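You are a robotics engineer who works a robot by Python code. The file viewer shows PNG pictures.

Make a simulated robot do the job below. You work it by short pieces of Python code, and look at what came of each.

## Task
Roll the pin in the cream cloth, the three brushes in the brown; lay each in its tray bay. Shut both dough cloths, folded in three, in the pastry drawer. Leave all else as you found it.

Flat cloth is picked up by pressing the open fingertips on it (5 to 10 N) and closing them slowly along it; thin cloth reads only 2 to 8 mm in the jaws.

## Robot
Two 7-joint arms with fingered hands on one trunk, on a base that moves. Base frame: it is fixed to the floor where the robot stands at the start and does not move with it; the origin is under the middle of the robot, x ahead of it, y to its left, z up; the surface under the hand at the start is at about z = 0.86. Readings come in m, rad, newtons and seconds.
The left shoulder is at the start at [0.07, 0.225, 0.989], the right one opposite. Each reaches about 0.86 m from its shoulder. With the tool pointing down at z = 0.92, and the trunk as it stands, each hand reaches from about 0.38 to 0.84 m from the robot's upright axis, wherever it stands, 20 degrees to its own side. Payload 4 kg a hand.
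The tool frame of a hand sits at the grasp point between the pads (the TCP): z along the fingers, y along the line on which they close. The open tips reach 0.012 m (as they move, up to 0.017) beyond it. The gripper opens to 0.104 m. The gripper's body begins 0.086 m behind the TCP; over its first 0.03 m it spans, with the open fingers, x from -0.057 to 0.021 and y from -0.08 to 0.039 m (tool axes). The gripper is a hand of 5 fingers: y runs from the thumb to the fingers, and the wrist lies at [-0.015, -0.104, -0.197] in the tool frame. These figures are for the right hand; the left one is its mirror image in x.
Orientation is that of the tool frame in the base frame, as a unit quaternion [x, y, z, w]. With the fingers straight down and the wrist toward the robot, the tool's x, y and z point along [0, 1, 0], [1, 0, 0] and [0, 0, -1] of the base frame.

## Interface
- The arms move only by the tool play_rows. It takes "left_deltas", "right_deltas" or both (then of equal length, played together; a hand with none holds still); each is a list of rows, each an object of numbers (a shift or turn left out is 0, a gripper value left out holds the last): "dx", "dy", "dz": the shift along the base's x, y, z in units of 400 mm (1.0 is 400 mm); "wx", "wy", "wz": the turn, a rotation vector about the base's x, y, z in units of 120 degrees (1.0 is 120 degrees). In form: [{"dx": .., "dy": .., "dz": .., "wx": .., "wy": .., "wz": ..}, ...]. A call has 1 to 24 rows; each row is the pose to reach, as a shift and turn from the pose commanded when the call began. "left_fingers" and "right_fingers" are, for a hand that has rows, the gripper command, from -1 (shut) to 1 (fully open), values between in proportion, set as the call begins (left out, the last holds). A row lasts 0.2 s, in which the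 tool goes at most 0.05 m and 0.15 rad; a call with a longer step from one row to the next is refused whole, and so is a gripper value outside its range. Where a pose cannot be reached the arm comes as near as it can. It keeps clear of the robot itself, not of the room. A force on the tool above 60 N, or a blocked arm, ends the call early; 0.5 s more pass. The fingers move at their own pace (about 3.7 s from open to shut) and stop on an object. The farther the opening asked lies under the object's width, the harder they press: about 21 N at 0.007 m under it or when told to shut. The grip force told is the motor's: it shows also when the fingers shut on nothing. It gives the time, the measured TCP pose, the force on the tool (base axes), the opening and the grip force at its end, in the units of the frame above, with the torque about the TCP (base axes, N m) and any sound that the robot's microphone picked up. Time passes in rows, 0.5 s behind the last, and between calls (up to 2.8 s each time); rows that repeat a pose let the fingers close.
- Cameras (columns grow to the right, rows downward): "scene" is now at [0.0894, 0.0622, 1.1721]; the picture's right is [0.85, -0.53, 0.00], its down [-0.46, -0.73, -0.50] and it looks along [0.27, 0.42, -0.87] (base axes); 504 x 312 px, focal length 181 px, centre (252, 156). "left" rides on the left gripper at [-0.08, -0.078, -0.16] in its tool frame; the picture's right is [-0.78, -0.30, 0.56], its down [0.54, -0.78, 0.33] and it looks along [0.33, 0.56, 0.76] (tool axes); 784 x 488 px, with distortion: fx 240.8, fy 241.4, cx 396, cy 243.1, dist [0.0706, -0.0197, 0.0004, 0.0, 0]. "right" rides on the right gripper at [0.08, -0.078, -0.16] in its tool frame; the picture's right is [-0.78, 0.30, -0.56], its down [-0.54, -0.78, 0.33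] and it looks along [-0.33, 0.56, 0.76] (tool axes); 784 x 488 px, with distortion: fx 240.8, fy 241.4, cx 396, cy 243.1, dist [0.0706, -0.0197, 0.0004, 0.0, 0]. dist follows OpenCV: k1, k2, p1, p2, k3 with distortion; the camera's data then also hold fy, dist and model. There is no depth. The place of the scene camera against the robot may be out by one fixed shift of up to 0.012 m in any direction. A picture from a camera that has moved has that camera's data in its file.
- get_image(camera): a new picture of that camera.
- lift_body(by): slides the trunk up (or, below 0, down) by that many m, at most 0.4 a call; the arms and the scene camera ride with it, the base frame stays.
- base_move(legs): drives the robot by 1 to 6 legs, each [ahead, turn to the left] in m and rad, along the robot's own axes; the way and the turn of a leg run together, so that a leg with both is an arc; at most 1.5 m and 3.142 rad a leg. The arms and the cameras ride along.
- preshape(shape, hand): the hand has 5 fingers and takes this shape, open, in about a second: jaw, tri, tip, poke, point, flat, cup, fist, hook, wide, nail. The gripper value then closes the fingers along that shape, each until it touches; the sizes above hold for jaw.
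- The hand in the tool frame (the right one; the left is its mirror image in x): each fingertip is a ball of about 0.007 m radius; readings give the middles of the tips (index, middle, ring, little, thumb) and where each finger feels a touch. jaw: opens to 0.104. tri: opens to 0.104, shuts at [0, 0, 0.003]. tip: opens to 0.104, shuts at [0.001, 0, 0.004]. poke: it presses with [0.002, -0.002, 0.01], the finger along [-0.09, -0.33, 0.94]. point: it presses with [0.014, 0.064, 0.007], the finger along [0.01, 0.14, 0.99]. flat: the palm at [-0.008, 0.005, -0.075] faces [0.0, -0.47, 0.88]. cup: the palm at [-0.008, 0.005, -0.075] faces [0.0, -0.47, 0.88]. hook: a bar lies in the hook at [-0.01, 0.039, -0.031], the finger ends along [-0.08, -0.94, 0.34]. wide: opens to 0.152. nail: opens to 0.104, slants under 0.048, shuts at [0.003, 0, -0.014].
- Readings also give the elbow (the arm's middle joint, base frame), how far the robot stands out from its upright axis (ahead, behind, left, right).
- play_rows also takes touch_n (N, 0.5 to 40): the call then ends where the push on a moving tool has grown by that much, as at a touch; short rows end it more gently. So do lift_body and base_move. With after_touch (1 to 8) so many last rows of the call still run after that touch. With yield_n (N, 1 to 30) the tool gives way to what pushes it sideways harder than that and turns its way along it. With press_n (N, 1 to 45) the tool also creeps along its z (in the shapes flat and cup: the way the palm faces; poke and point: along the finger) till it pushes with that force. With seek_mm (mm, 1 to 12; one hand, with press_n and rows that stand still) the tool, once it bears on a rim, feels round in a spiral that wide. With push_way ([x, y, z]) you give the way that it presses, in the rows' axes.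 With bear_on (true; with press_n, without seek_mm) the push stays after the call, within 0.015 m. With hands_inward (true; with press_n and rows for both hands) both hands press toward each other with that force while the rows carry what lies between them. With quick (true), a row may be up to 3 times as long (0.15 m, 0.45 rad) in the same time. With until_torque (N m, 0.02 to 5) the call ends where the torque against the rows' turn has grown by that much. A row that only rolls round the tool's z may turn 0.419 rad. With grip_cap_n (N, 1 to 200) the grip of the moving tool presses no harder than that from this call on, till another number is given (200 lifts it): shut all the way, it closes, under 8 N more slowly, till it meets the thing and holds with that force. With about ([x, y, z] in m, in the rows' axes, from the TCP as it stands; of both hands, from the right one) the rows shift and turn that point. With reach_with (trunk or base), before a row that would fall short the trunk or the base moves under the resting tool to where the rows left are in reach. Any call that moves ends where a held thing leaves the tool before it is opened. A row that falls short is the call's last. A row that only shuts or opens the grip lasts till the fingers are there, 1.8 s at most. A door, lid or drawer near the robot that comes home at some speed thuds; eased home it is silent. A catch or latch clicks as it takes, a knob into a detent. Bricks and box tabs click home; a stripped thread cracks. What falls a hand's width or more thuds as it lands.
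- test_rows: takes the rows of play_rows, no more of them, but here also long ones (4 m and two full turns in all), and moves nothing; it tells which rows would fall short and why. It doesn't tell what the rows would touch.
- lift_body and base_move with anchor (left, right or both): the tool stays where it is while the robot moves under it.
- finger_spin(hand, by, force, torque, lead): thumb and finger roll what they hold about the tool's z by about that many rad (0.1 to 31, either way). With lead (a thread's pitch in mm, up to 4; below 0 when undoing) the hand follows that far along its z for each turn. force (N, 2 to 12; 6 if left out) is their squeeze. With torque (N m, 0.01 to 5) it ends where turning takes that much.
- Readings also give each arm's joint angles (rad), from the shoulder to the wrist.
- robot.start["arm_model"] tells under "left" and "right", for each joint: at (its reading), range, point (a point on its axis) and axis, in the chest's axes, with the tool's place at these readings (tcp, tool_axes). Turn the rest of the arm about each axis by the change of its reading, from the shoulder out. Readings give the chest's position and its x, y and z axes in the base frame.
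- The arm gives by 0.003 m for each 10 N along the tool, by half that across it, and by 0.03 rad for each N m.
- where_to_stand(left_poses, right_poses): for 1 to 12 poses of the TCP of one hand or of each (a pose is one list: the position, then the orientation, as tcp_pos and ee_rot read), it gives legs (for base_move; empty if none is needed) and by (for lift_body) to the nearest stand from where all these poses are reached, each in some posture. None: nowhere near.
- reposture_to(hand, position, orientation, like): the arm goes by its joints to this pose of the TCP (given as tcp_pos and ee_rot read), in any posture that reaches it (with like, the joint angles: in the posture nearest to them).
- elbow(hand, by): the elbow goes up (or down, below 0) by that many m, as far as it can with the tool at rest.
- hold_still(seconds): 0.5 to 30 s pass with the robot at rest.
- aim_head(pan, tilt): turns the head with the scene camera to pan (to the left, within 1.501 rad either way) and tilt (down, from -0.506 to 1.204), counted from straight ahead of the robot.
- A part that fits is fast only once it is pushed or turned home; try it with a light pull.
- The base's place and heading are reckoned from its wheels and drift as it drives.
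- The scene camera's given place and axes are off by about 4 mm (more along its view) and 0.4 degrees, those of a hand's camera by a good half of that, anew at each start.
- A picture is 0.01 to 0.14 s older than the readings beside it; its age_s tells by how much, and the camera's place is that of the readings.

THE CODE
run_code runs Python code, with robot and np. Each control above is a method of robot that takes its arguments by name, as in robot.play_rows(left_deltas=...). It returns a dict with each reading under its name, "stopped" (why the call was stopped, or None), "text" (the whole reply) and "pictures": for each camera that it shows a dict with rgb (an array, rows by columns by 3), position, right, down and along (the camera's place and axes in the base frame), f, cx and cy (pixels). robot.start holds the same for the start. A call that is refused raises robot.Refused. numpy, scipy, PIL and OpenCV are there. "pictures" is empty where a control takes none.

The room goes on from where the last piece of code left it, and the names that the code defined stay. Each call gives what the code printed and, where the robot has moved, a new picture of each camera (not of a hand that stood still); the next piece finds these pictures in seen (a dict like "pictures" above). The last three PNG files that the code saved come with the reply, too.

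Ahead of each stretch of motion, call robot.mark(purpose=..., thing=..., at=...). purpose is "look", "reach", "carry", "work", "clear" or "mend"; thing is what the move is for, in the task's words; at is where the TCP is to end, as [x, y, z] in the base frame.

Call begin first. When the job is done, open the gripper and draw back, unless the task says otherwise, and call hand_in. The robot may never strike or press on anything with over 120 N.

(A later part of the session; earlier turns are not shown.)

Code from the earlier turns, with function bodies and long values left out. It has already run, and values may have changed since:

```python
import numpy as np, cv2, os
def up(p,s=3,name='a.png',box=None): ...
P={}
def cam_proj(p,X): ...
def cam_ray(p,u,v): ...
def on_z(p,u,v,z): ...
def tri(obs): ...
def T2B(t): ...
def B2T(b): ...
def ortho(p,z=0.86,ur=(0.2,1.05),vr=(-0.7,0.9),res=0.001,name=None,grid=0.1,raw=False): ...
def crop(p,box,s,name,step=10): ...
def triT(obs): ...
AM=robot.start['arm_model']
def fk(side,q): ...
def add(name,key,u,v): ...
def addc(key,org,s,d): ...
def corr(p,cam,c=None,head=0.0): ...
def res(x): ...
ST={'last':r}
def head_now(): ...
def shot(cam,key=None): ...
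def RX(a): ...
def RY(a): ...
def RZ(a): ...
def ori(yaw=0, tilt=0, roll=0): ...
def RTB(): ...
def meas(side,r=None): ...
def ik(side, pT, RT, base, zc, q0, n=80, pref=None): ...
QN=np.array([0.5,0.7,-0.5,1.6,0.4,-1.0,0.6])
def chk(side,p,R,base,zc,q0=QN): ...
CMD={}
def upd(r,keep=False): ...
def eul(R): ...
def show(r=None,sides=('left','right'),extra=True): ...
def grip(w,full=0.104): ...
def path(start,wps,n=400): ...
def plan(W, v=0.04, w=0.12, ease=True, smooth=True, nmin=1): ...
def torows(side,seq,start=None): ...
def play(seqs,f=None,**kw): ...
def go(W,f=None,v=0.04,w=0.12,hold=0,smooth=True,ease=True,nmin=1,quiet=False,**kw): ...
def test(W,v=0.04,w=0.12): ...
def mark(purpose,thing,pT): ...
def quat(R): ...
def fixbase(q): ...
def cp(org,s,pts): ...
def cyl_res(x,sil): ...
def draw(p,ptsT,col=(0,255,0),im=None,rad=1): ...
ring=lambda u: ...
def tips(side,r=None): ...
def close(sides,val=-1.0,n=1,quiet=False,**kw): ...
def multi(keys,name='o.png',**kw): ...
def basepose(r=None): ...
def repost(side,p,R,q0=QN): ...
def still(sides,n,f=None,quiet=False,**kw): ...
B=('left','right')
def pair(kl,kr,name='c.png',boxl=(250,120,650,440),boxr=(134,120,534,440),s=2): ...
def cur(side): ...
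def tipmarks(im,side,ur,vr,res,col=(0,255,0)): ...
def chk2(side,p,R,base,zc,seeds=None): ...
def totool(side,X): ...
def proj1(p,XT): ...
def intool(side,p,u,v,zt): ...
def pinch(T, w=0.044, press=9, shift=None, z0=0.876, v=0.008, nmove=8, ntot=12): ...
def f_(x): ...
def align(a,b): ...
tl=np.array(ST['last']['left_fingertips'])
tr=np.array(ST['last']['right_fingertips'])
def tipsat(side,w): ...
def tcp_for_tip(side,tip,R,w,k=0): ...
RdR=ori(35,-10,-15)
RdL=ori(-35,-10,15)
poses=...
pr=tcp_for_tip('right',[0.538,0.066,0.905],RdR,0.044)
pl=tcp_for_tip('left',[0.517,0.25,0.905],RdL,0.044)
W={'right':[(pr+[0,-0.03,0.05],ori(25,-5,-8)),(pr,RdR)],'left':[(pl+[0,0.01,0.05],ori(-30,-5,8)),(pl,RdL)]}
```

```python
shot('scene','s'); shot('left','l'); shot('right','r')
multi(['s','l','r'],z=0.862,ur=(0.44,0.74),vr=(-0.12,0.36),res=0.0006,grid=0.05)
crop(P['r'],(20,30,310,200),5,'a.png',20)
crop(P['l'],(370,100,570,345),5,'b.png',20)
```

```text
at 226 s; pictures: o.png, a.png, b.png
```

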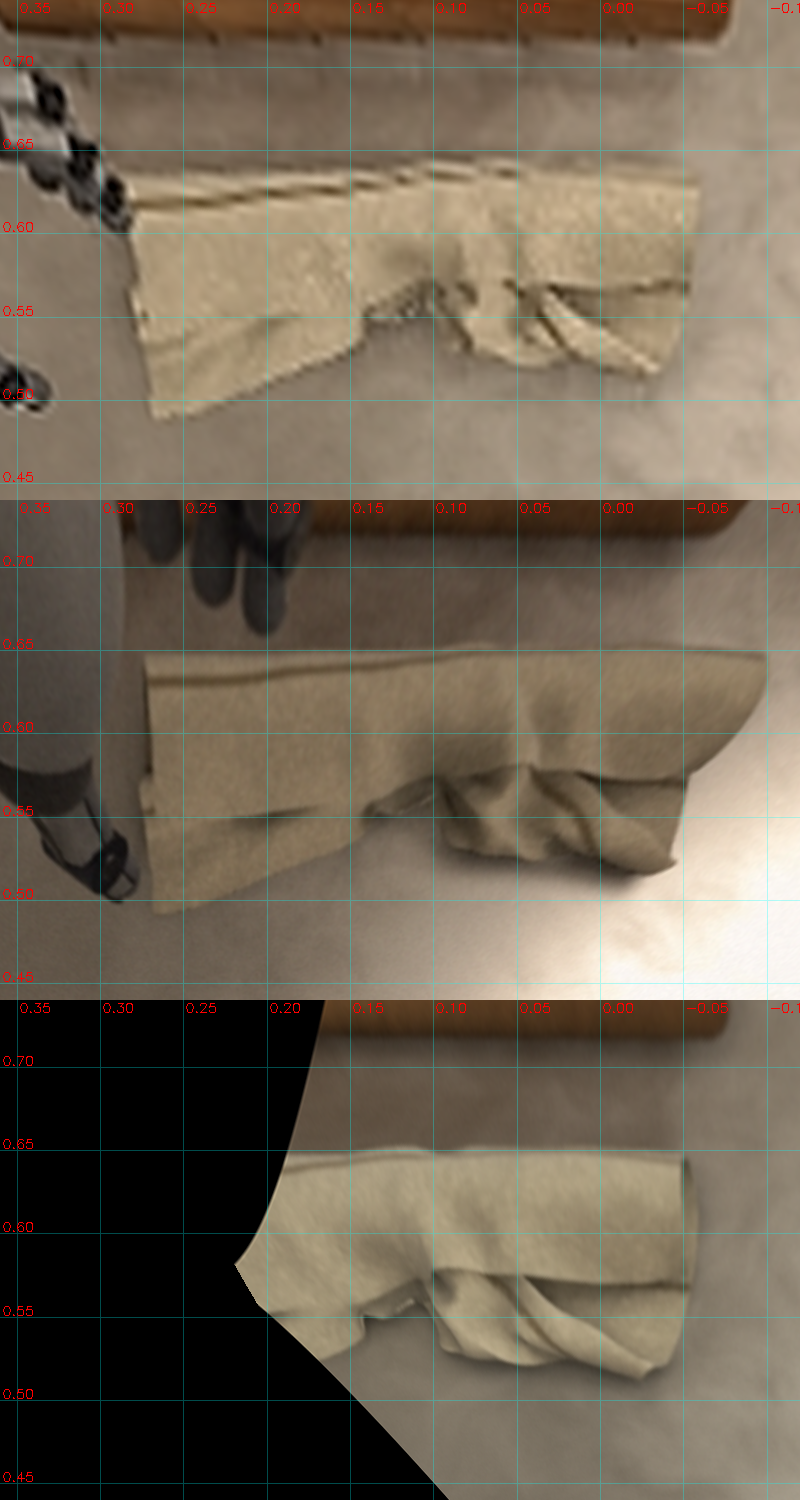

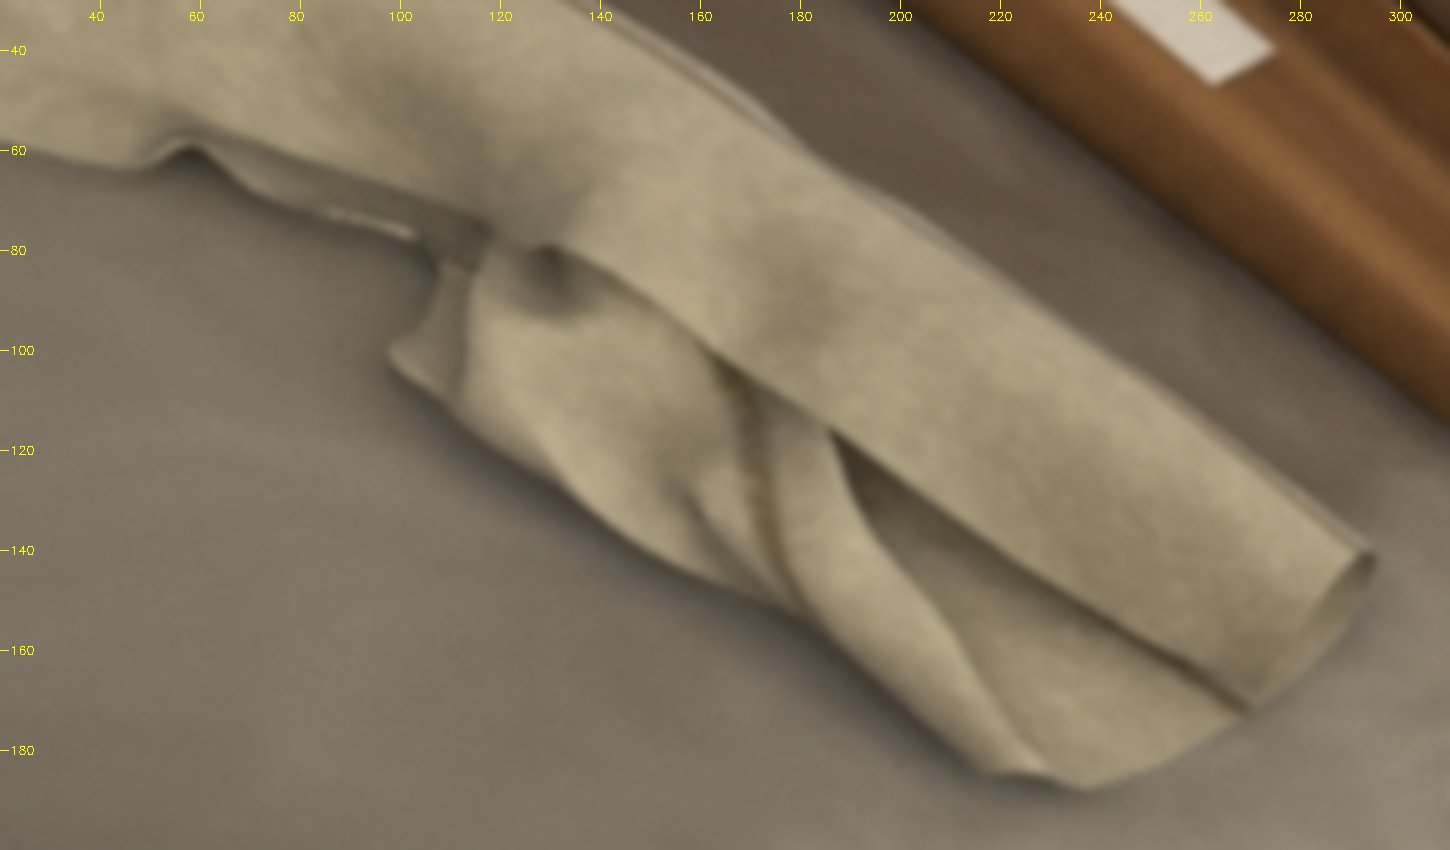

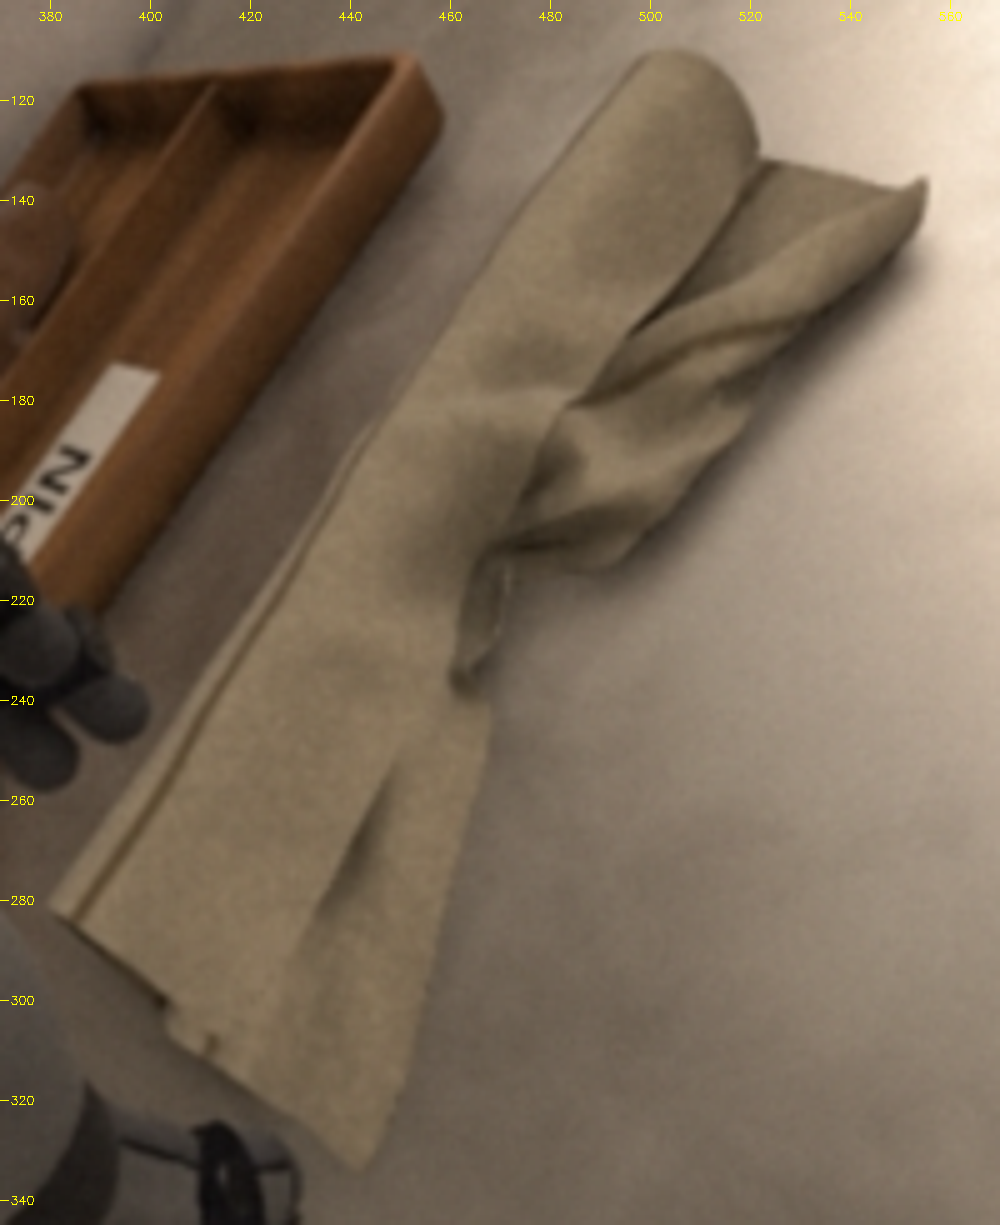

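```python
tR=np.array([0.540,0.068,0.871]); tL=np.array([0.515,0.250,0.871])
pr=tcp_for_tip('right',tR,RdR,0.044); pl=tcp_for_tip('left',tL,RdL,0.044)
mark('mend','cream cloth',pr)
W={'right':[(pr+[-0.02,-0.05,0.07],ori(25,-5,-8)),(pr+[0,0,0.025],RdR),(pr,RdR)],'left':[(pl+[-0.01,0.0,0.07],ori(-30,-5,8)),(pl+[0,0,0.025],RdL),(pl,RdL)]}
r=go(W,f={s:grip(0.044) for s in B},v=0.03)
r=still(B,5,press_n=5,push_way=[0,0,-1])
for s in B: print(tips(s).round(4))
```

```text
t 228.8 stopped None base [ 0.003 -0.027] 0.01 zc 1.2685
  right [0.5199 0.049  0.8812] ytr [ 35.2  -9.8 -14.7] F [-0.  -1.   2.4] w 0.0441 g 0.0 el [ 0.33 -0.25  1.05] q [ 0.82  0.05 -1.2   1.49  0.34 -1.47  0.49]
  left [0.4943 0.2699 0.8808] ytr [-35.   -9.9  15.1] F [ 0.7 -1.4  0.3] w 0.0441 g 0.0 el [0.21 0.49 1.18] q [ 1.    1.12 -1.46  1.95  0.78 -0.9   0.33]
   > left joints allow a turn about the tool's z of: [3.316, -1.571]
   > right joints allow a turn about the tool's z of: [1.047, -1.745]
t 230.4 stopped None base [ 0.003 -0.027] 0.01 zc 1.2686
  left [0.4957 0.2692 0.8784] ytr [-35.   -9.3  15.2] F [ 0.8 -0.9  7. ] w 0.0433 g 0.1 el [0.21 0.49 1.18] q [ 0.99  1.12 -1.45  1.94  0.76 -0.89  0.33]
  right [0.5194 0.0484 0.8787] ytr [ 35.2  -9.7 -14.7] F [-0.4 -0.5  3.8] w 0.0437 g 0.0 el [ 0.32 -0.25  1.05] q [ 0.82  0.05 -1.2   1.49  0.33 -1.46  0.49]
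   > left_mean force: [1.19, -0.46, 3.73]
   > left_touch: [[-0.0101, 0.0296, 0.0117], -, -, -, -]
   > right_mean force: [0.04, -0.66, 2.98]
   > right_touch: [[0.0108, 0.0291, 0.0123], -, -, -, -]
   > left joints allow a turn about the tool's z of: [3.316, -1.571]
   > right joints allow a turn about the tool's z of: [0.873, -1.745]
[[0.514  0.2503 0.8687]
 [0.5256 0.2629 0.8732]
 [0.5366 0.2741 0.881 ]
 [0.546  0.2803 0.8967]
 [0.4718 0.2874 0.8797]]
[[0.5388 0.068  0.8683]
 [0.5493 0.0551 0.8726]
 [0.5609 0.0439 0.8797]
 [0.5687 0.0373 0.8954]
 [0.4958 0.0303 0.8808]]
at 230 s; pictures: scene, right, left
```

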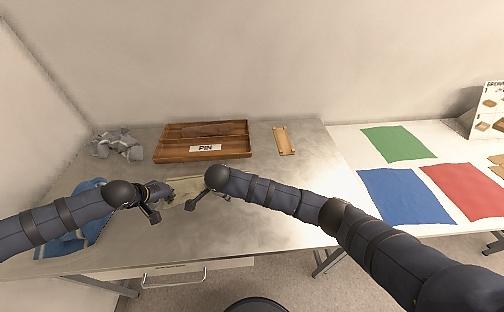

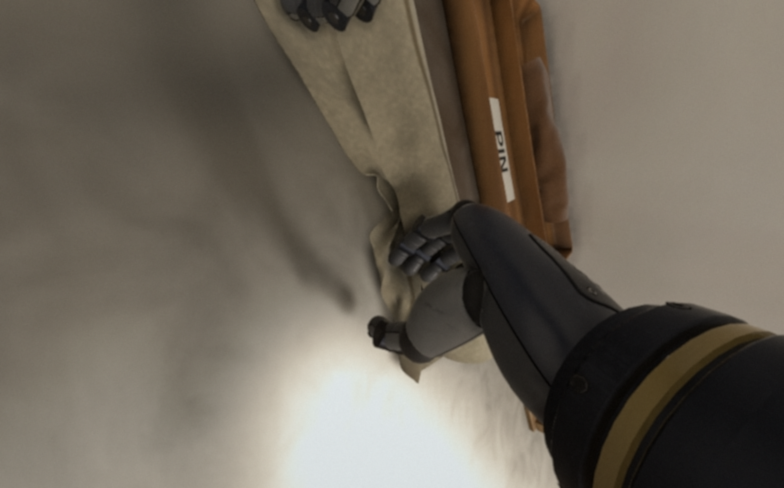

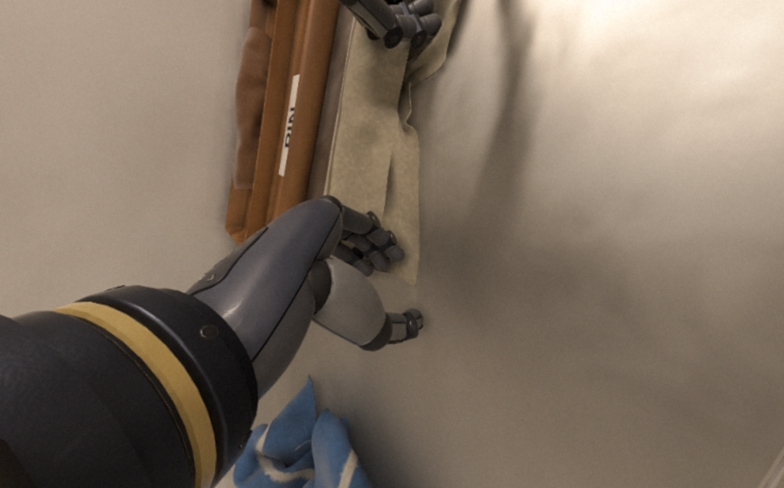

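```python
pR,RR=cur('right'); pL,RL=cur('left')
mark('mend','cream cloth',pR+[-0.094,-0.098,0])
W={'right':[(pR+[-0.045,-0.018,0],RR),(pR+[-0.078,-0.055,0],RR),(pR+[-0.092,-0.098,0],RR)],
   'left':[(pL+[-0.025,0.002,0],RL),(pL+[-0.047,0.004,0],RL),(pL+[-0.062,0.005,0],RL)]}
r=go(W,v=0.012,press_n=5,push_way=[0,0,-1])
shot('scene','s'); shot('left','l'); shot('right','r')
multi(['s','l','r'],z=0.862,ur=(0.38,0.70),vr=(-0.12,0.36),res=0.0006,grid=0.05)
```

```text
t 233.5 stopped None base [ 0.003 -0.027] 0.01 zc 1.2685
  right [ 0.4281 -0.0491  0.8783] ytr [ 35.3  -9.5 -14.5] F [-0.2  0.5  5.3] w 0.0433 g 0.0 el [ 0.27 -0.36  1.02] q [ 0.64  0.38 -1.2   2.01  0.28 -1.59  0.57]
  left [0.4336 0.2742 0.8788] ytr [-34.9  -9.4  15.2] F [ 1.9 -0.7  5.6] w 0.0441 g 0.1 el [0.17 0.51 1.2 ] q [ 0.9   1.26 -1.46  2.13  0.63 -0.89  0.45]
   > left_touch: [[-0.0101, 0.03, 0.0124], -, -, -, -]
   > right_touch: [[0.009, 0.0301, 0.0123], -, -, -, -]
   > left joints allow a turn about the tool's z of: [3.665, -2.269]
   > right joints allow a turn about the tool's z of: [1.222, -3.84]
at 233 s; pictures: scene, right, left, o.png
```

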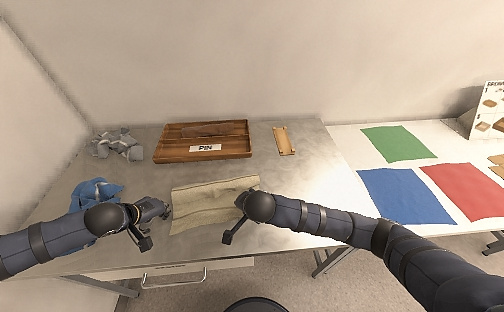

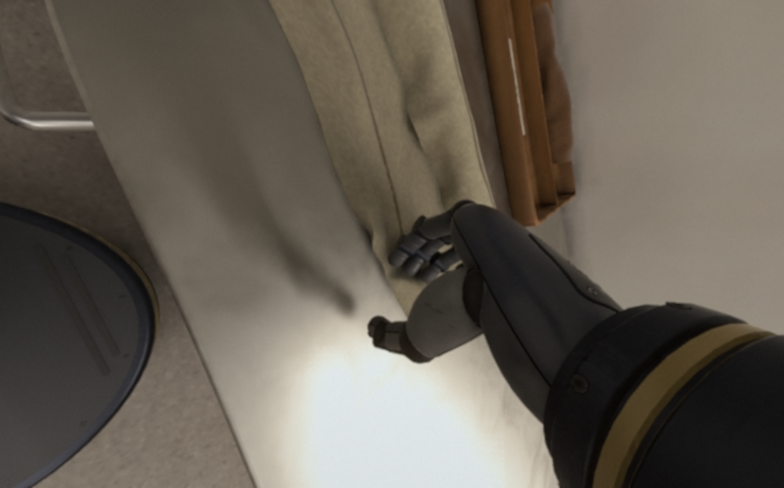

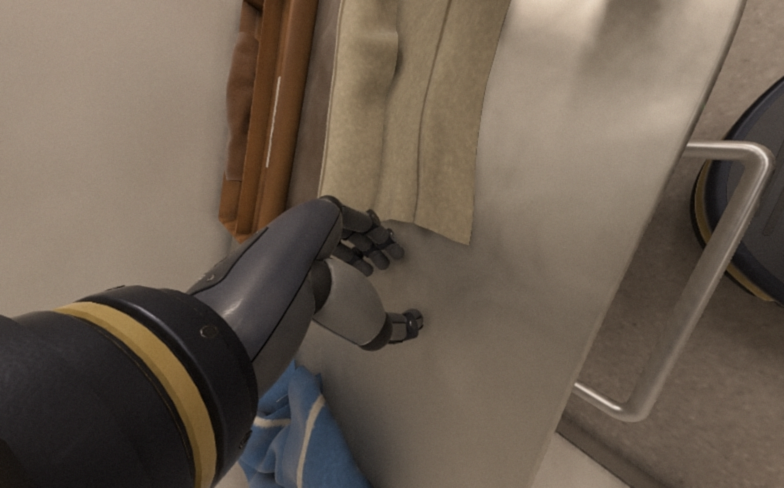

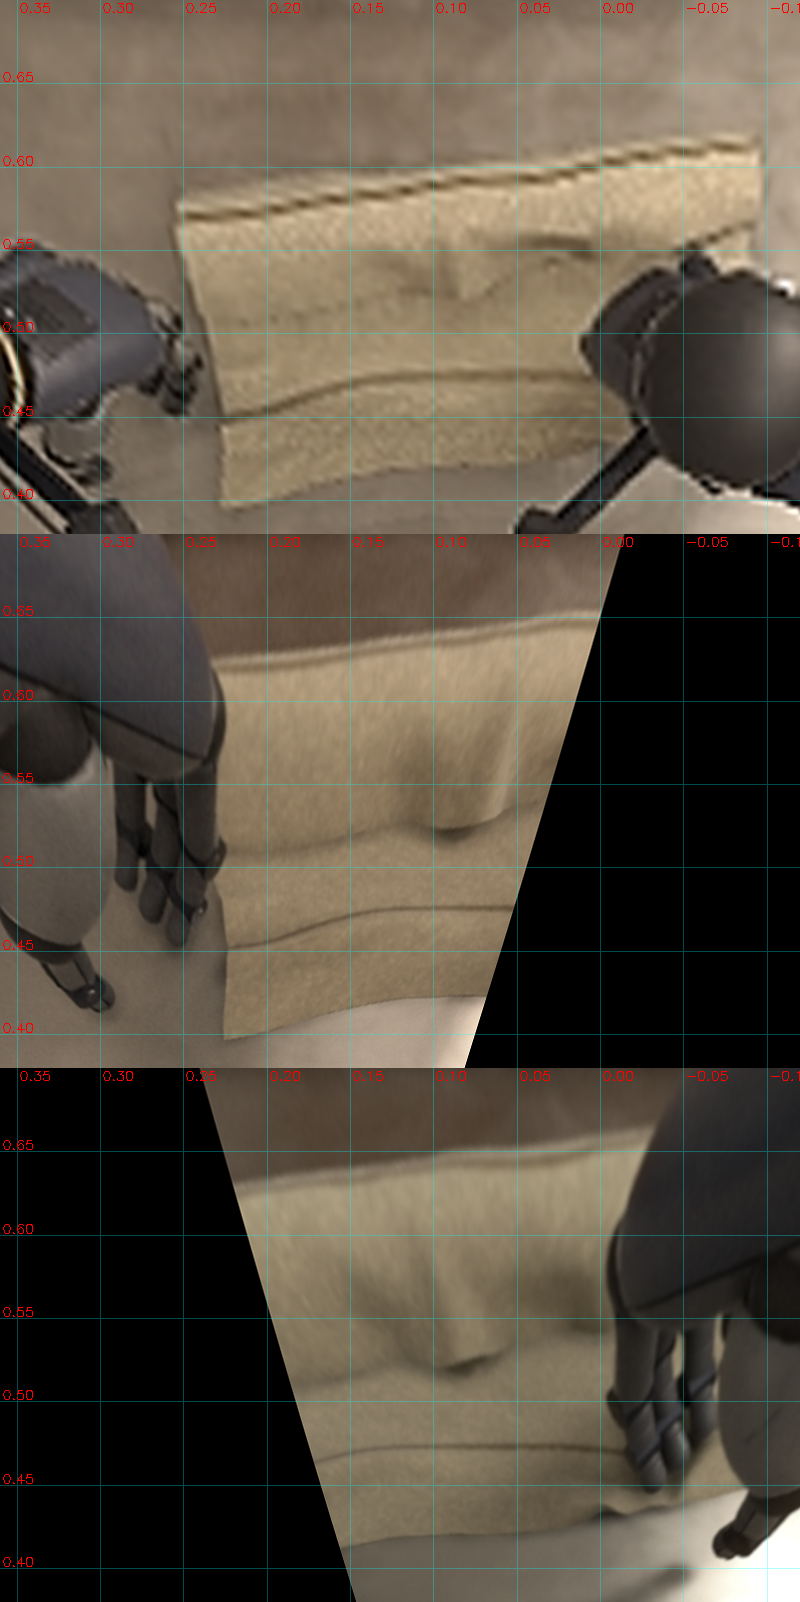

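```python
mark('reach','cream cloth',[0.475,-0.055,0.93])
pR,RR=cur('right'); pL,RL=cur('left')
W={'right':[(pR+[0,0,0.025],RR),([0.47,-0.06,0.935],ori(8,0,0))],'left':[(pL+[0,0,0.025],RL),([0.44,0.195,0.935],ori(4,0,0))]}
r=go(W,v=0.03)
shot('scene','s'); shot('left','l'); shot('right','r')
multi(['s','l','r'],z=0.862,ur=(0.36,0.66),vr=(-0.16,0.32),res=0.0006,grid=0.05)
```

```text
t 236.2 stopped None base [ 0.003 -0.027] 0.01 zc 1.2688
  right [ 0.47   -0.0612  0.933 ] ytr [ 7.9 -0.5 -0.5] F [0.2 0.3 1.3] w 0.0437 g 0.0 el [ 0.26 -0.35  1.01] q [ 0.57  0.37 -0.96  2.07  0.19 -1.67  0.92]
  left [0.4394 0.195  0.9322] ytr [ 3.7 -0.3 -0. ] F [ 1.1 -0.9 -0.3] w 0.0437 g 0.0 el [0.2  0.48 1.16] q [ 0.86  1.09 -1.32  2.31  0.45 -1.33  1.36]
   > left joints allow a turn about the tool's z of: [4.189, -1.571]
   > right joints allow a turn about the tool's z of: [0.524, -4.189]
at 236 s; pictures: scene, right, left, o.png
```

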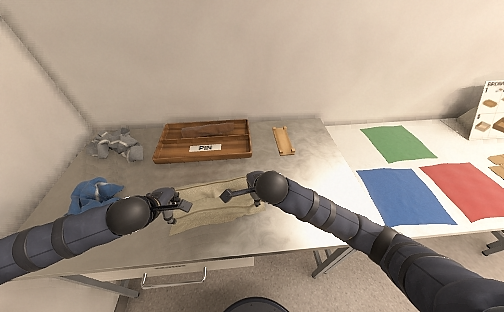

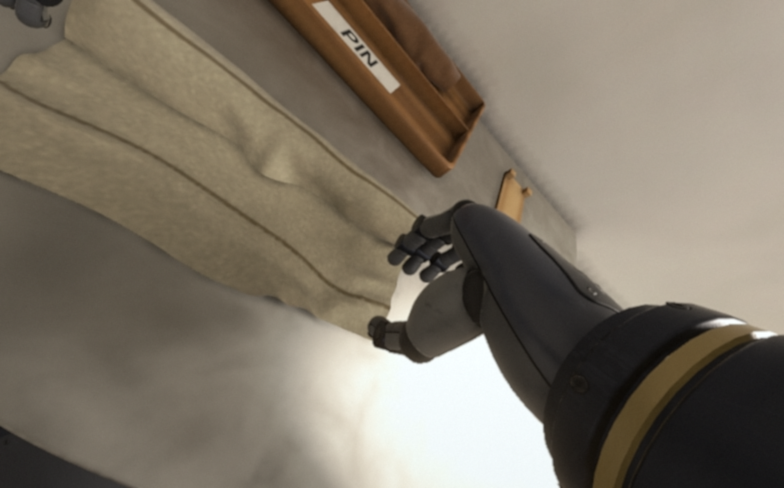

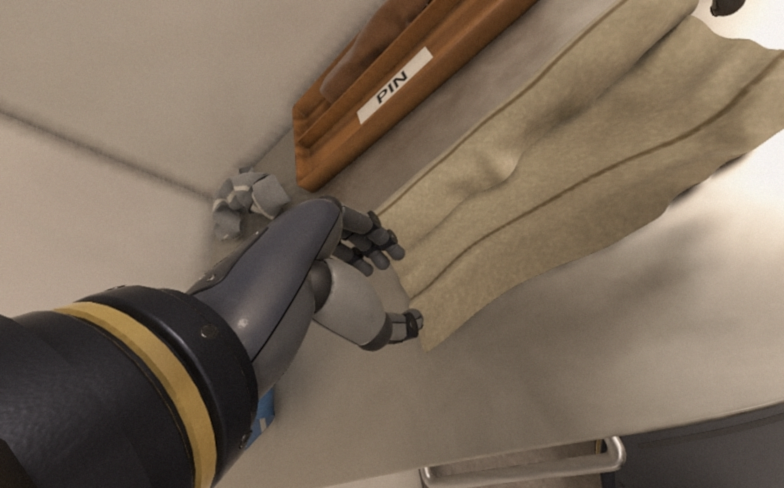

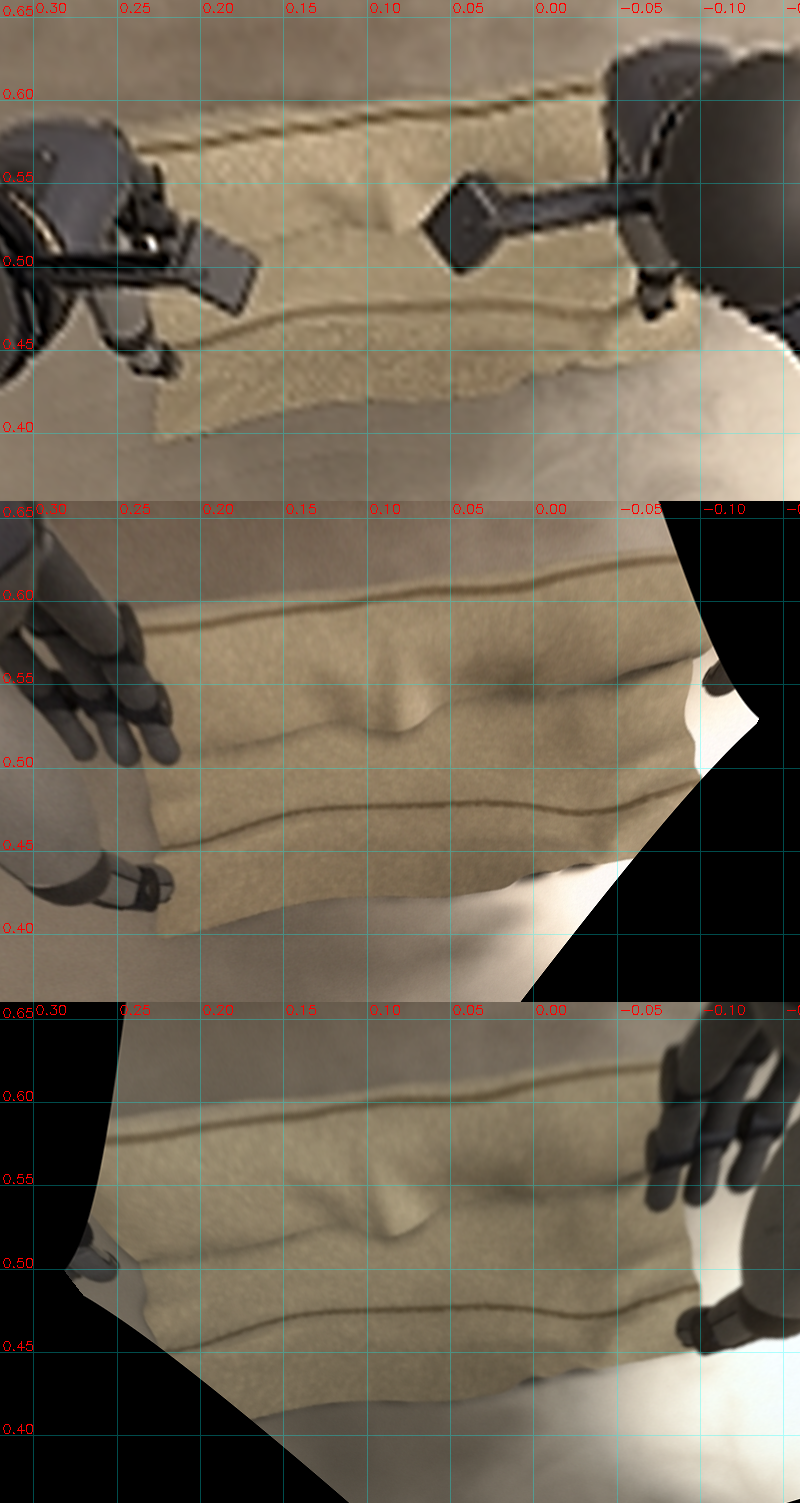

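```python
mark('reach','cream cloth',[0.487,-0.052,0.872])
Ry=ori(9)
r=pinch({'left':([0.447,0.188],Ry),'right':([0.486,-0.052],Ry)})
```

```text
left pressed z 0.8721 F 11.4
right pressed z 0.8723 F 7.2
t 243.0 stopped None base [ 0.003 -0.027] 0.01 zc 1.2685
  left [0.4633 0.1895 0.8727] ytr [ 8.8  0.  -0.3] F [-0.   0.5  9. ] w 0.0 g 21.2 el [0.22 0.46 1.12] q [ 0.77  0.96 -1.34  2.12  0.31 -1.29  1.44]
  right [ 0.5023 -0.0485  0.8727] ytr [8.8 0.3 0.4] F [-0.5  0.2  8.3] w 0.0 g 21.0 el [ 0.25 -0.34  1.  ] q [ 0.55  0.35 -1.    1.85  0.15 -1.43  0.91]
   > left_mean force: [0.16, 0.28, 8.92]
   > left_touch: [-, -, -, -, [-0.0037, -0.0126, 0.0136]]
   > right_mean force: [-1.52, 0.23, 8.73]
   > left joints allow a turn about the tool's z of: [1.047, -1.745]
   > right joints allow a turn about the tool's z of: [1.047, -3.84]
at 243 s; pictures: scene, right, left
```

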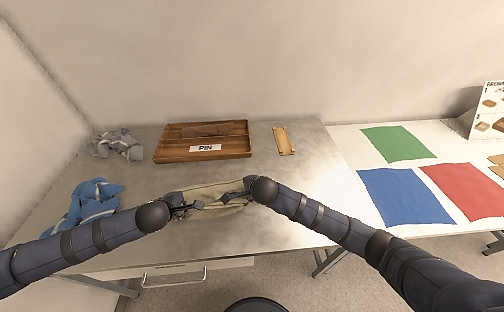

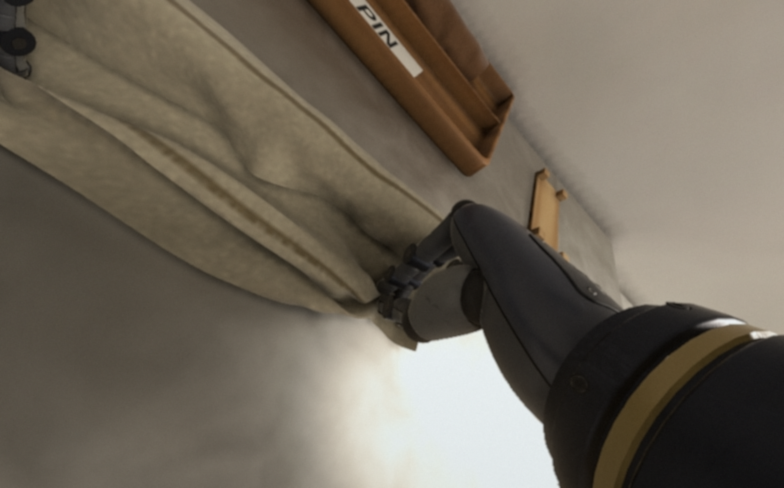

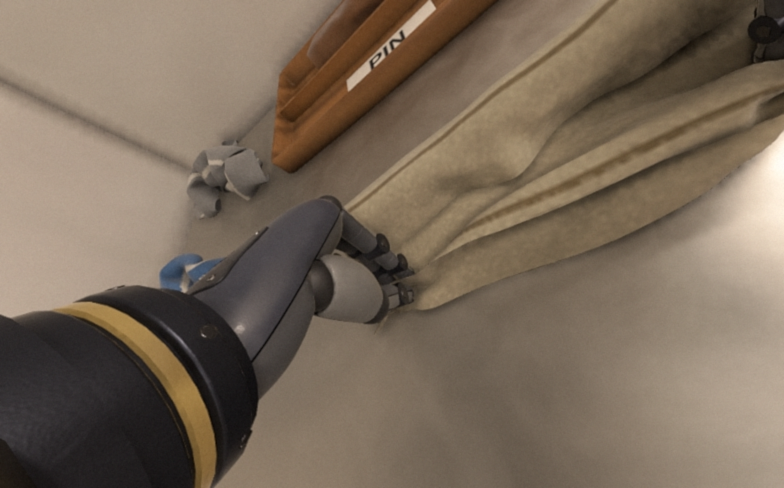

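```python
pL0,_=cur('left'); pR0,_=cur('right')
nrm=np.array([np.cos(np.radians(8)),np.sin(np.radians(8)),0]); lat=np.array([-nrm[1],nrm[0],0])
CL=pL0+nrm*0.081; CR=pR0+nrm*0.075
def wp(a,z,t,sp=0.002):
    return {'left':(np.r_[(CL+nrm*a+lat*sp)[:2],z],ori(8,t)),'right':(np.r_[(CR+nrm*a-lat*sp)[:2],z],ori(8,t))}
def seq(L): return {s:[x[s] for x in L] for s in L[0]}
mark('work','cream cloth',wp(0.06,0.915,-20)['right'][0])
test(seq([wp(-0.07,0.90,0),wp(-0.045,0.93,-3),wp(-0.005,0.94,-10),wp(0.03,0.932,-16),wp(0.06,0.917,-20),wp(0.11,0.92,-20)]))
r=go(seq([wp(-0.071,0.90,0),wp(-0.048,0.928,-3)]),v=0.012)
shot('left','l'); shot('right','r'); pair('l','r',boxl=(250,0,784,400),boxr=(0,0,534,400),s=1.7)
```

```text
TEST 7 every row is in reach
left fingertips at the last pose, as now bent (base frame): [[0.552, 0.413, 0.908], [0.543, 0.428, 0.91], [0.533, 0.444, 0.914], [0.531, 0.459, 0.925], [0.538, 0.415, 0.913]]
right fingertips at the last pose, as now bent (base frame): [[0.654, 0.203, 0.912], [0.66, 0.19, 0.911], [0.67, 0.173, 0.914], [0.682, 0.163, 0.926], [0.647, 0.192, 0.916]]
t 244.9 stopped None base [ 0.003 -0.027] 0.01 zc 1.2685
  left [0.496  0.1966 0.9226] ytr [ 8.2 -3.1  0.4] F [ 0.8 -0.7 -0.2] w 0.0 g 20.7 el [0.24 0.46 1.14] q [ 0.9   0.96 -1.26  2.09  0.55 -1.35  1.29]
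  right [ 0.5292 -0.0478  0.9234] ytr [ 8.4 -2.9 -0.3] F [-0.6 -2.  -1. ] w 0.0 g 20.9 el [ 0.29 -0.33  1.02] q [ 0.67  0.29 -0.93  1.82  0.28 -1.57  0.84]
   > left joints allow a turn about the tool's z of: [4.014, -1.745]
   > right joints allow a turn about the tool's z of: [0.873, -3.665]
at 245 s; pictures: scene, right, left, c.png
```

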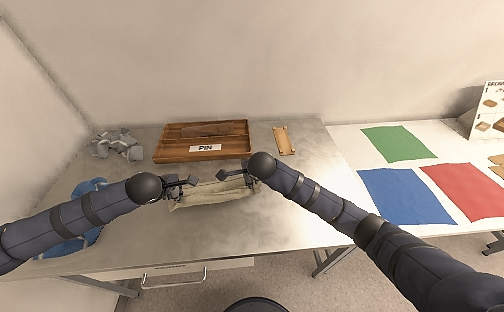

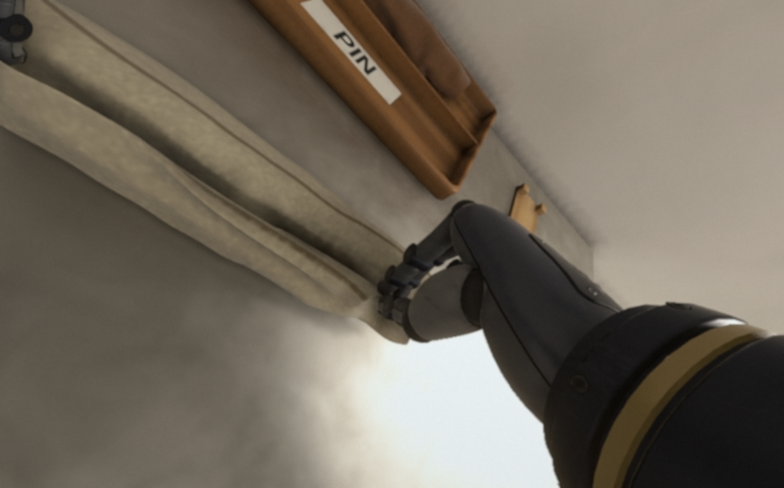

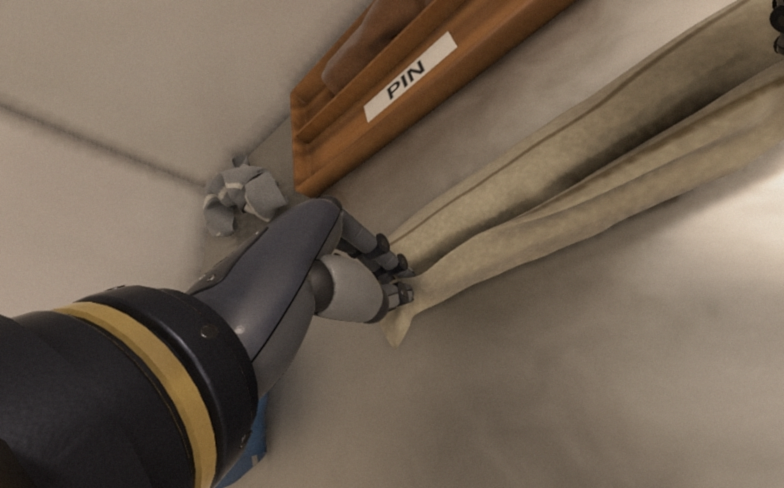

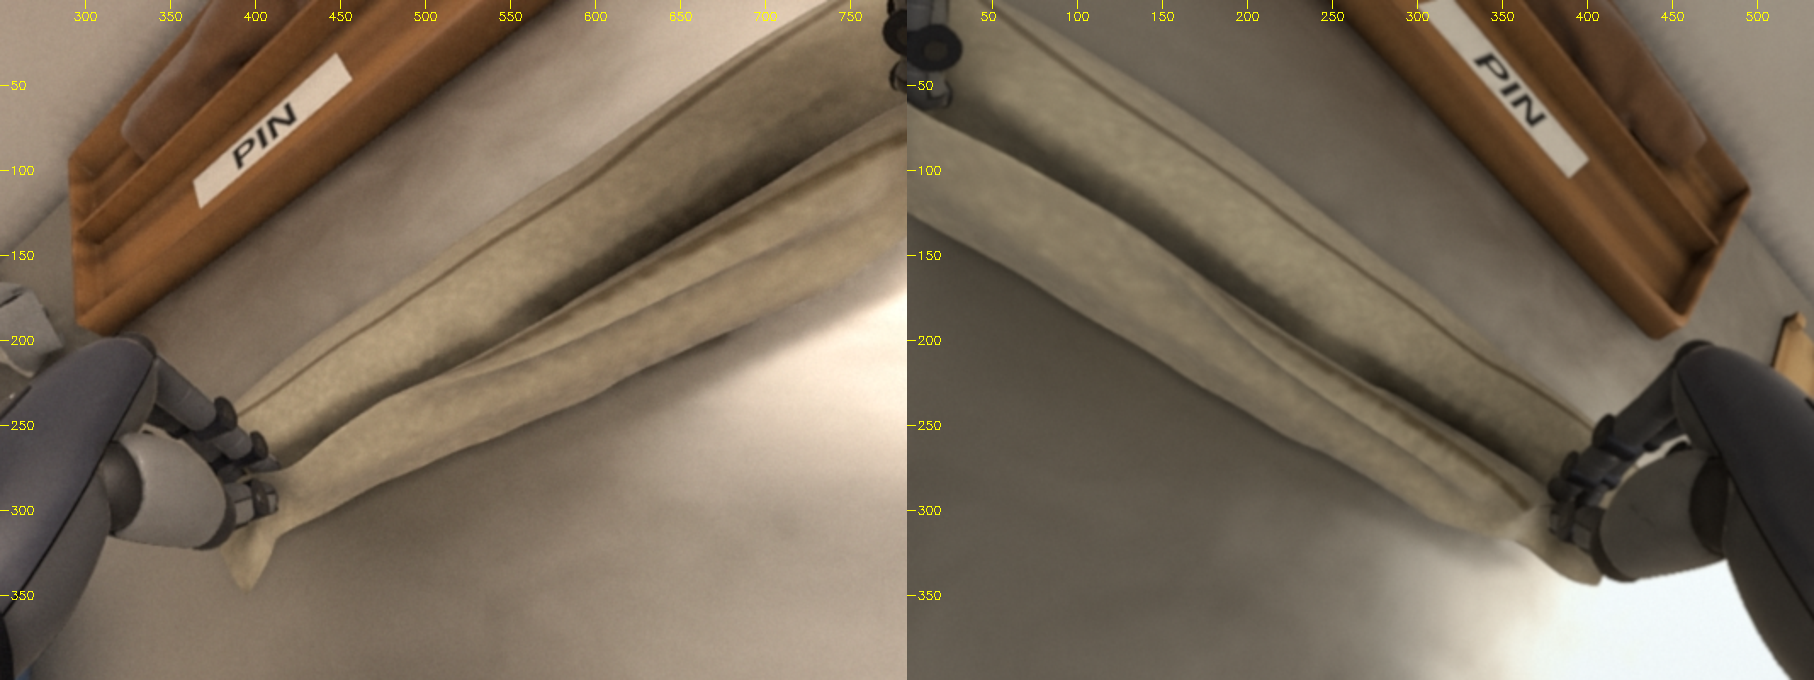

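```python
CMD.clear()
r=go(seq([wp(-0.03,0.934,-6),wp(-0.005,0.938,-10),wp(0.03,0.932,-16),wp(0.058,0.917,-22)]),v=0.011,hold=1)
shot('left','l'); shot('right','r'); pair('l','r',boxl=(250,0,784,400),boxr=(0,0,534,400),s=1.7)
```

```text
t 248.0 stopped None base [ 0.003 -0.027] 0.01 zc 1.2679
  left [0.6008 0.2111 0.9169] ytr [  8.1 -22.1  -0.2] F [ 1.4 -1.3  0.7] w 0.0 g 21.5 el [0.32 0.39 1.15] q [ 1.1   0.67 -1.21  1.38  1.02 -1.37  0.8 ]
  right [ 0.6347 -0.0311  0.9167] ytr [  7.8 -22.1   0. ] F [0.  0.6 0.7] w 0.0 g 20.3 el [ 0.36 -0.23  1.1 ] q [ 1.   -0.01 -0.82  0.96  0.54 -1.51  0.52]
   > left joints allow a turn about the tool's z of: [1.571, -1.571]
   > right joints allow a turn about the tool's z of: [0.873, -1.047]
at 248 s; pictures: scene, right, left, c.png
```

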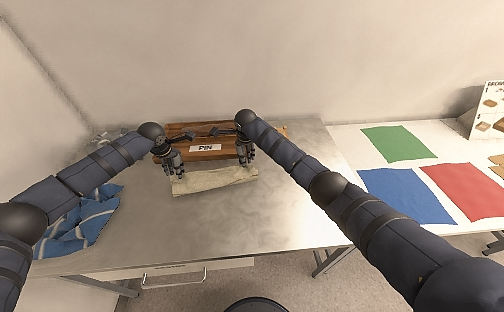

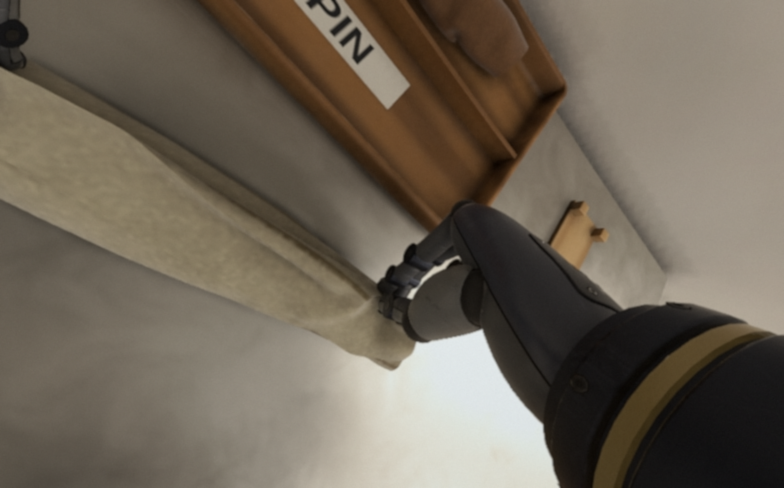

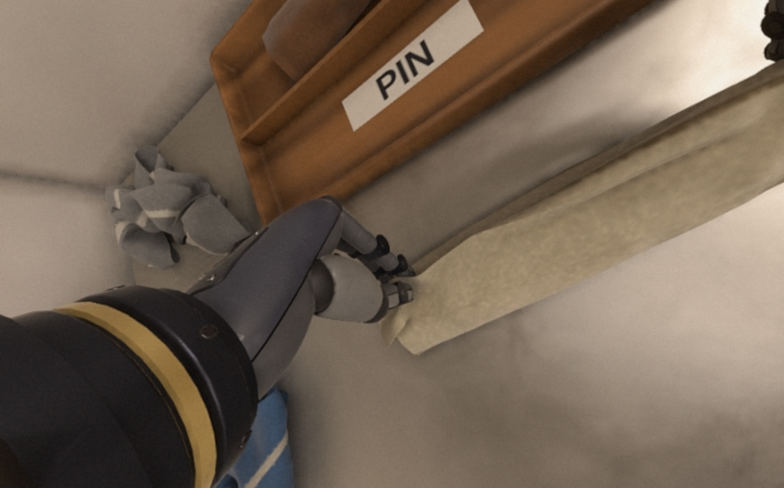

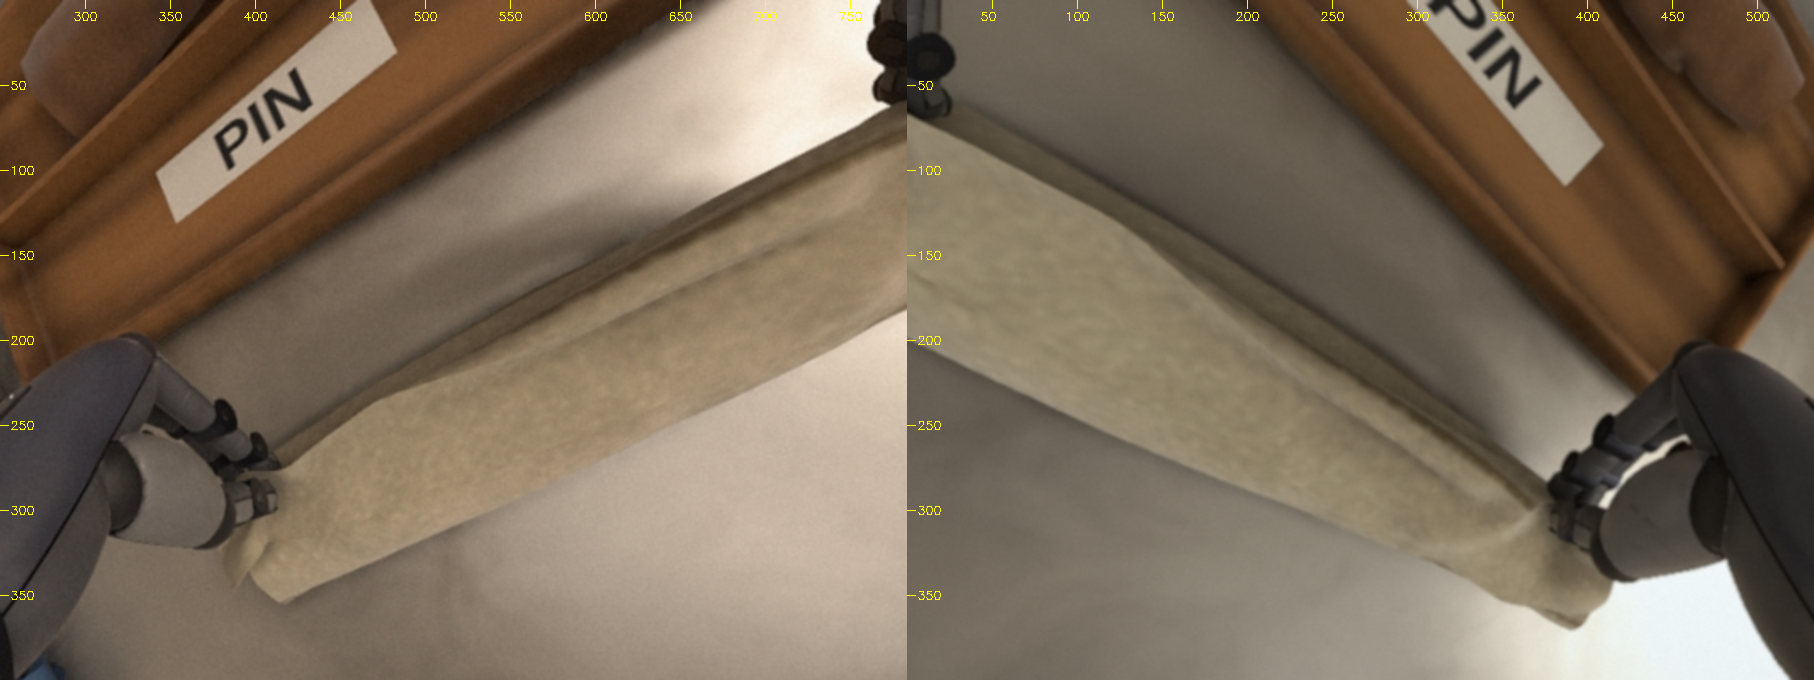

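```python
shot('scene','s')
multi(['s','l','r'],z=0.882,ur=(0.50,0.72),vr=(-0.14,0.30),res=0.0004,grid=0.02)
for k in 'slr': print(k,B2T(np.array(P[k]['position'])).round(3))
print(tips('left').round(3),tips('right').round(3))
```

```text
s [ 0.15  -0.024  1.467]
l [0.598 0.128 1.097]
r [0.614 0.046 1.093]
[[0.605 0.204 0.91 ]
 [0.602 0.22  0.912]
 [0.597 0.24  0.917]
 [0.6   0.255 0.927]
 [0.593 0.21  0.916]] [[ 0.634 -0.025  0.913]
 [ 0.635 -0.04   0.912]
 [ 0.638 -0.059  0.915]
 [ 0.647 -0.073  0.927]
 [ 0.624 -0.034  0.918]]
at 248 s; pictures: o.png
```

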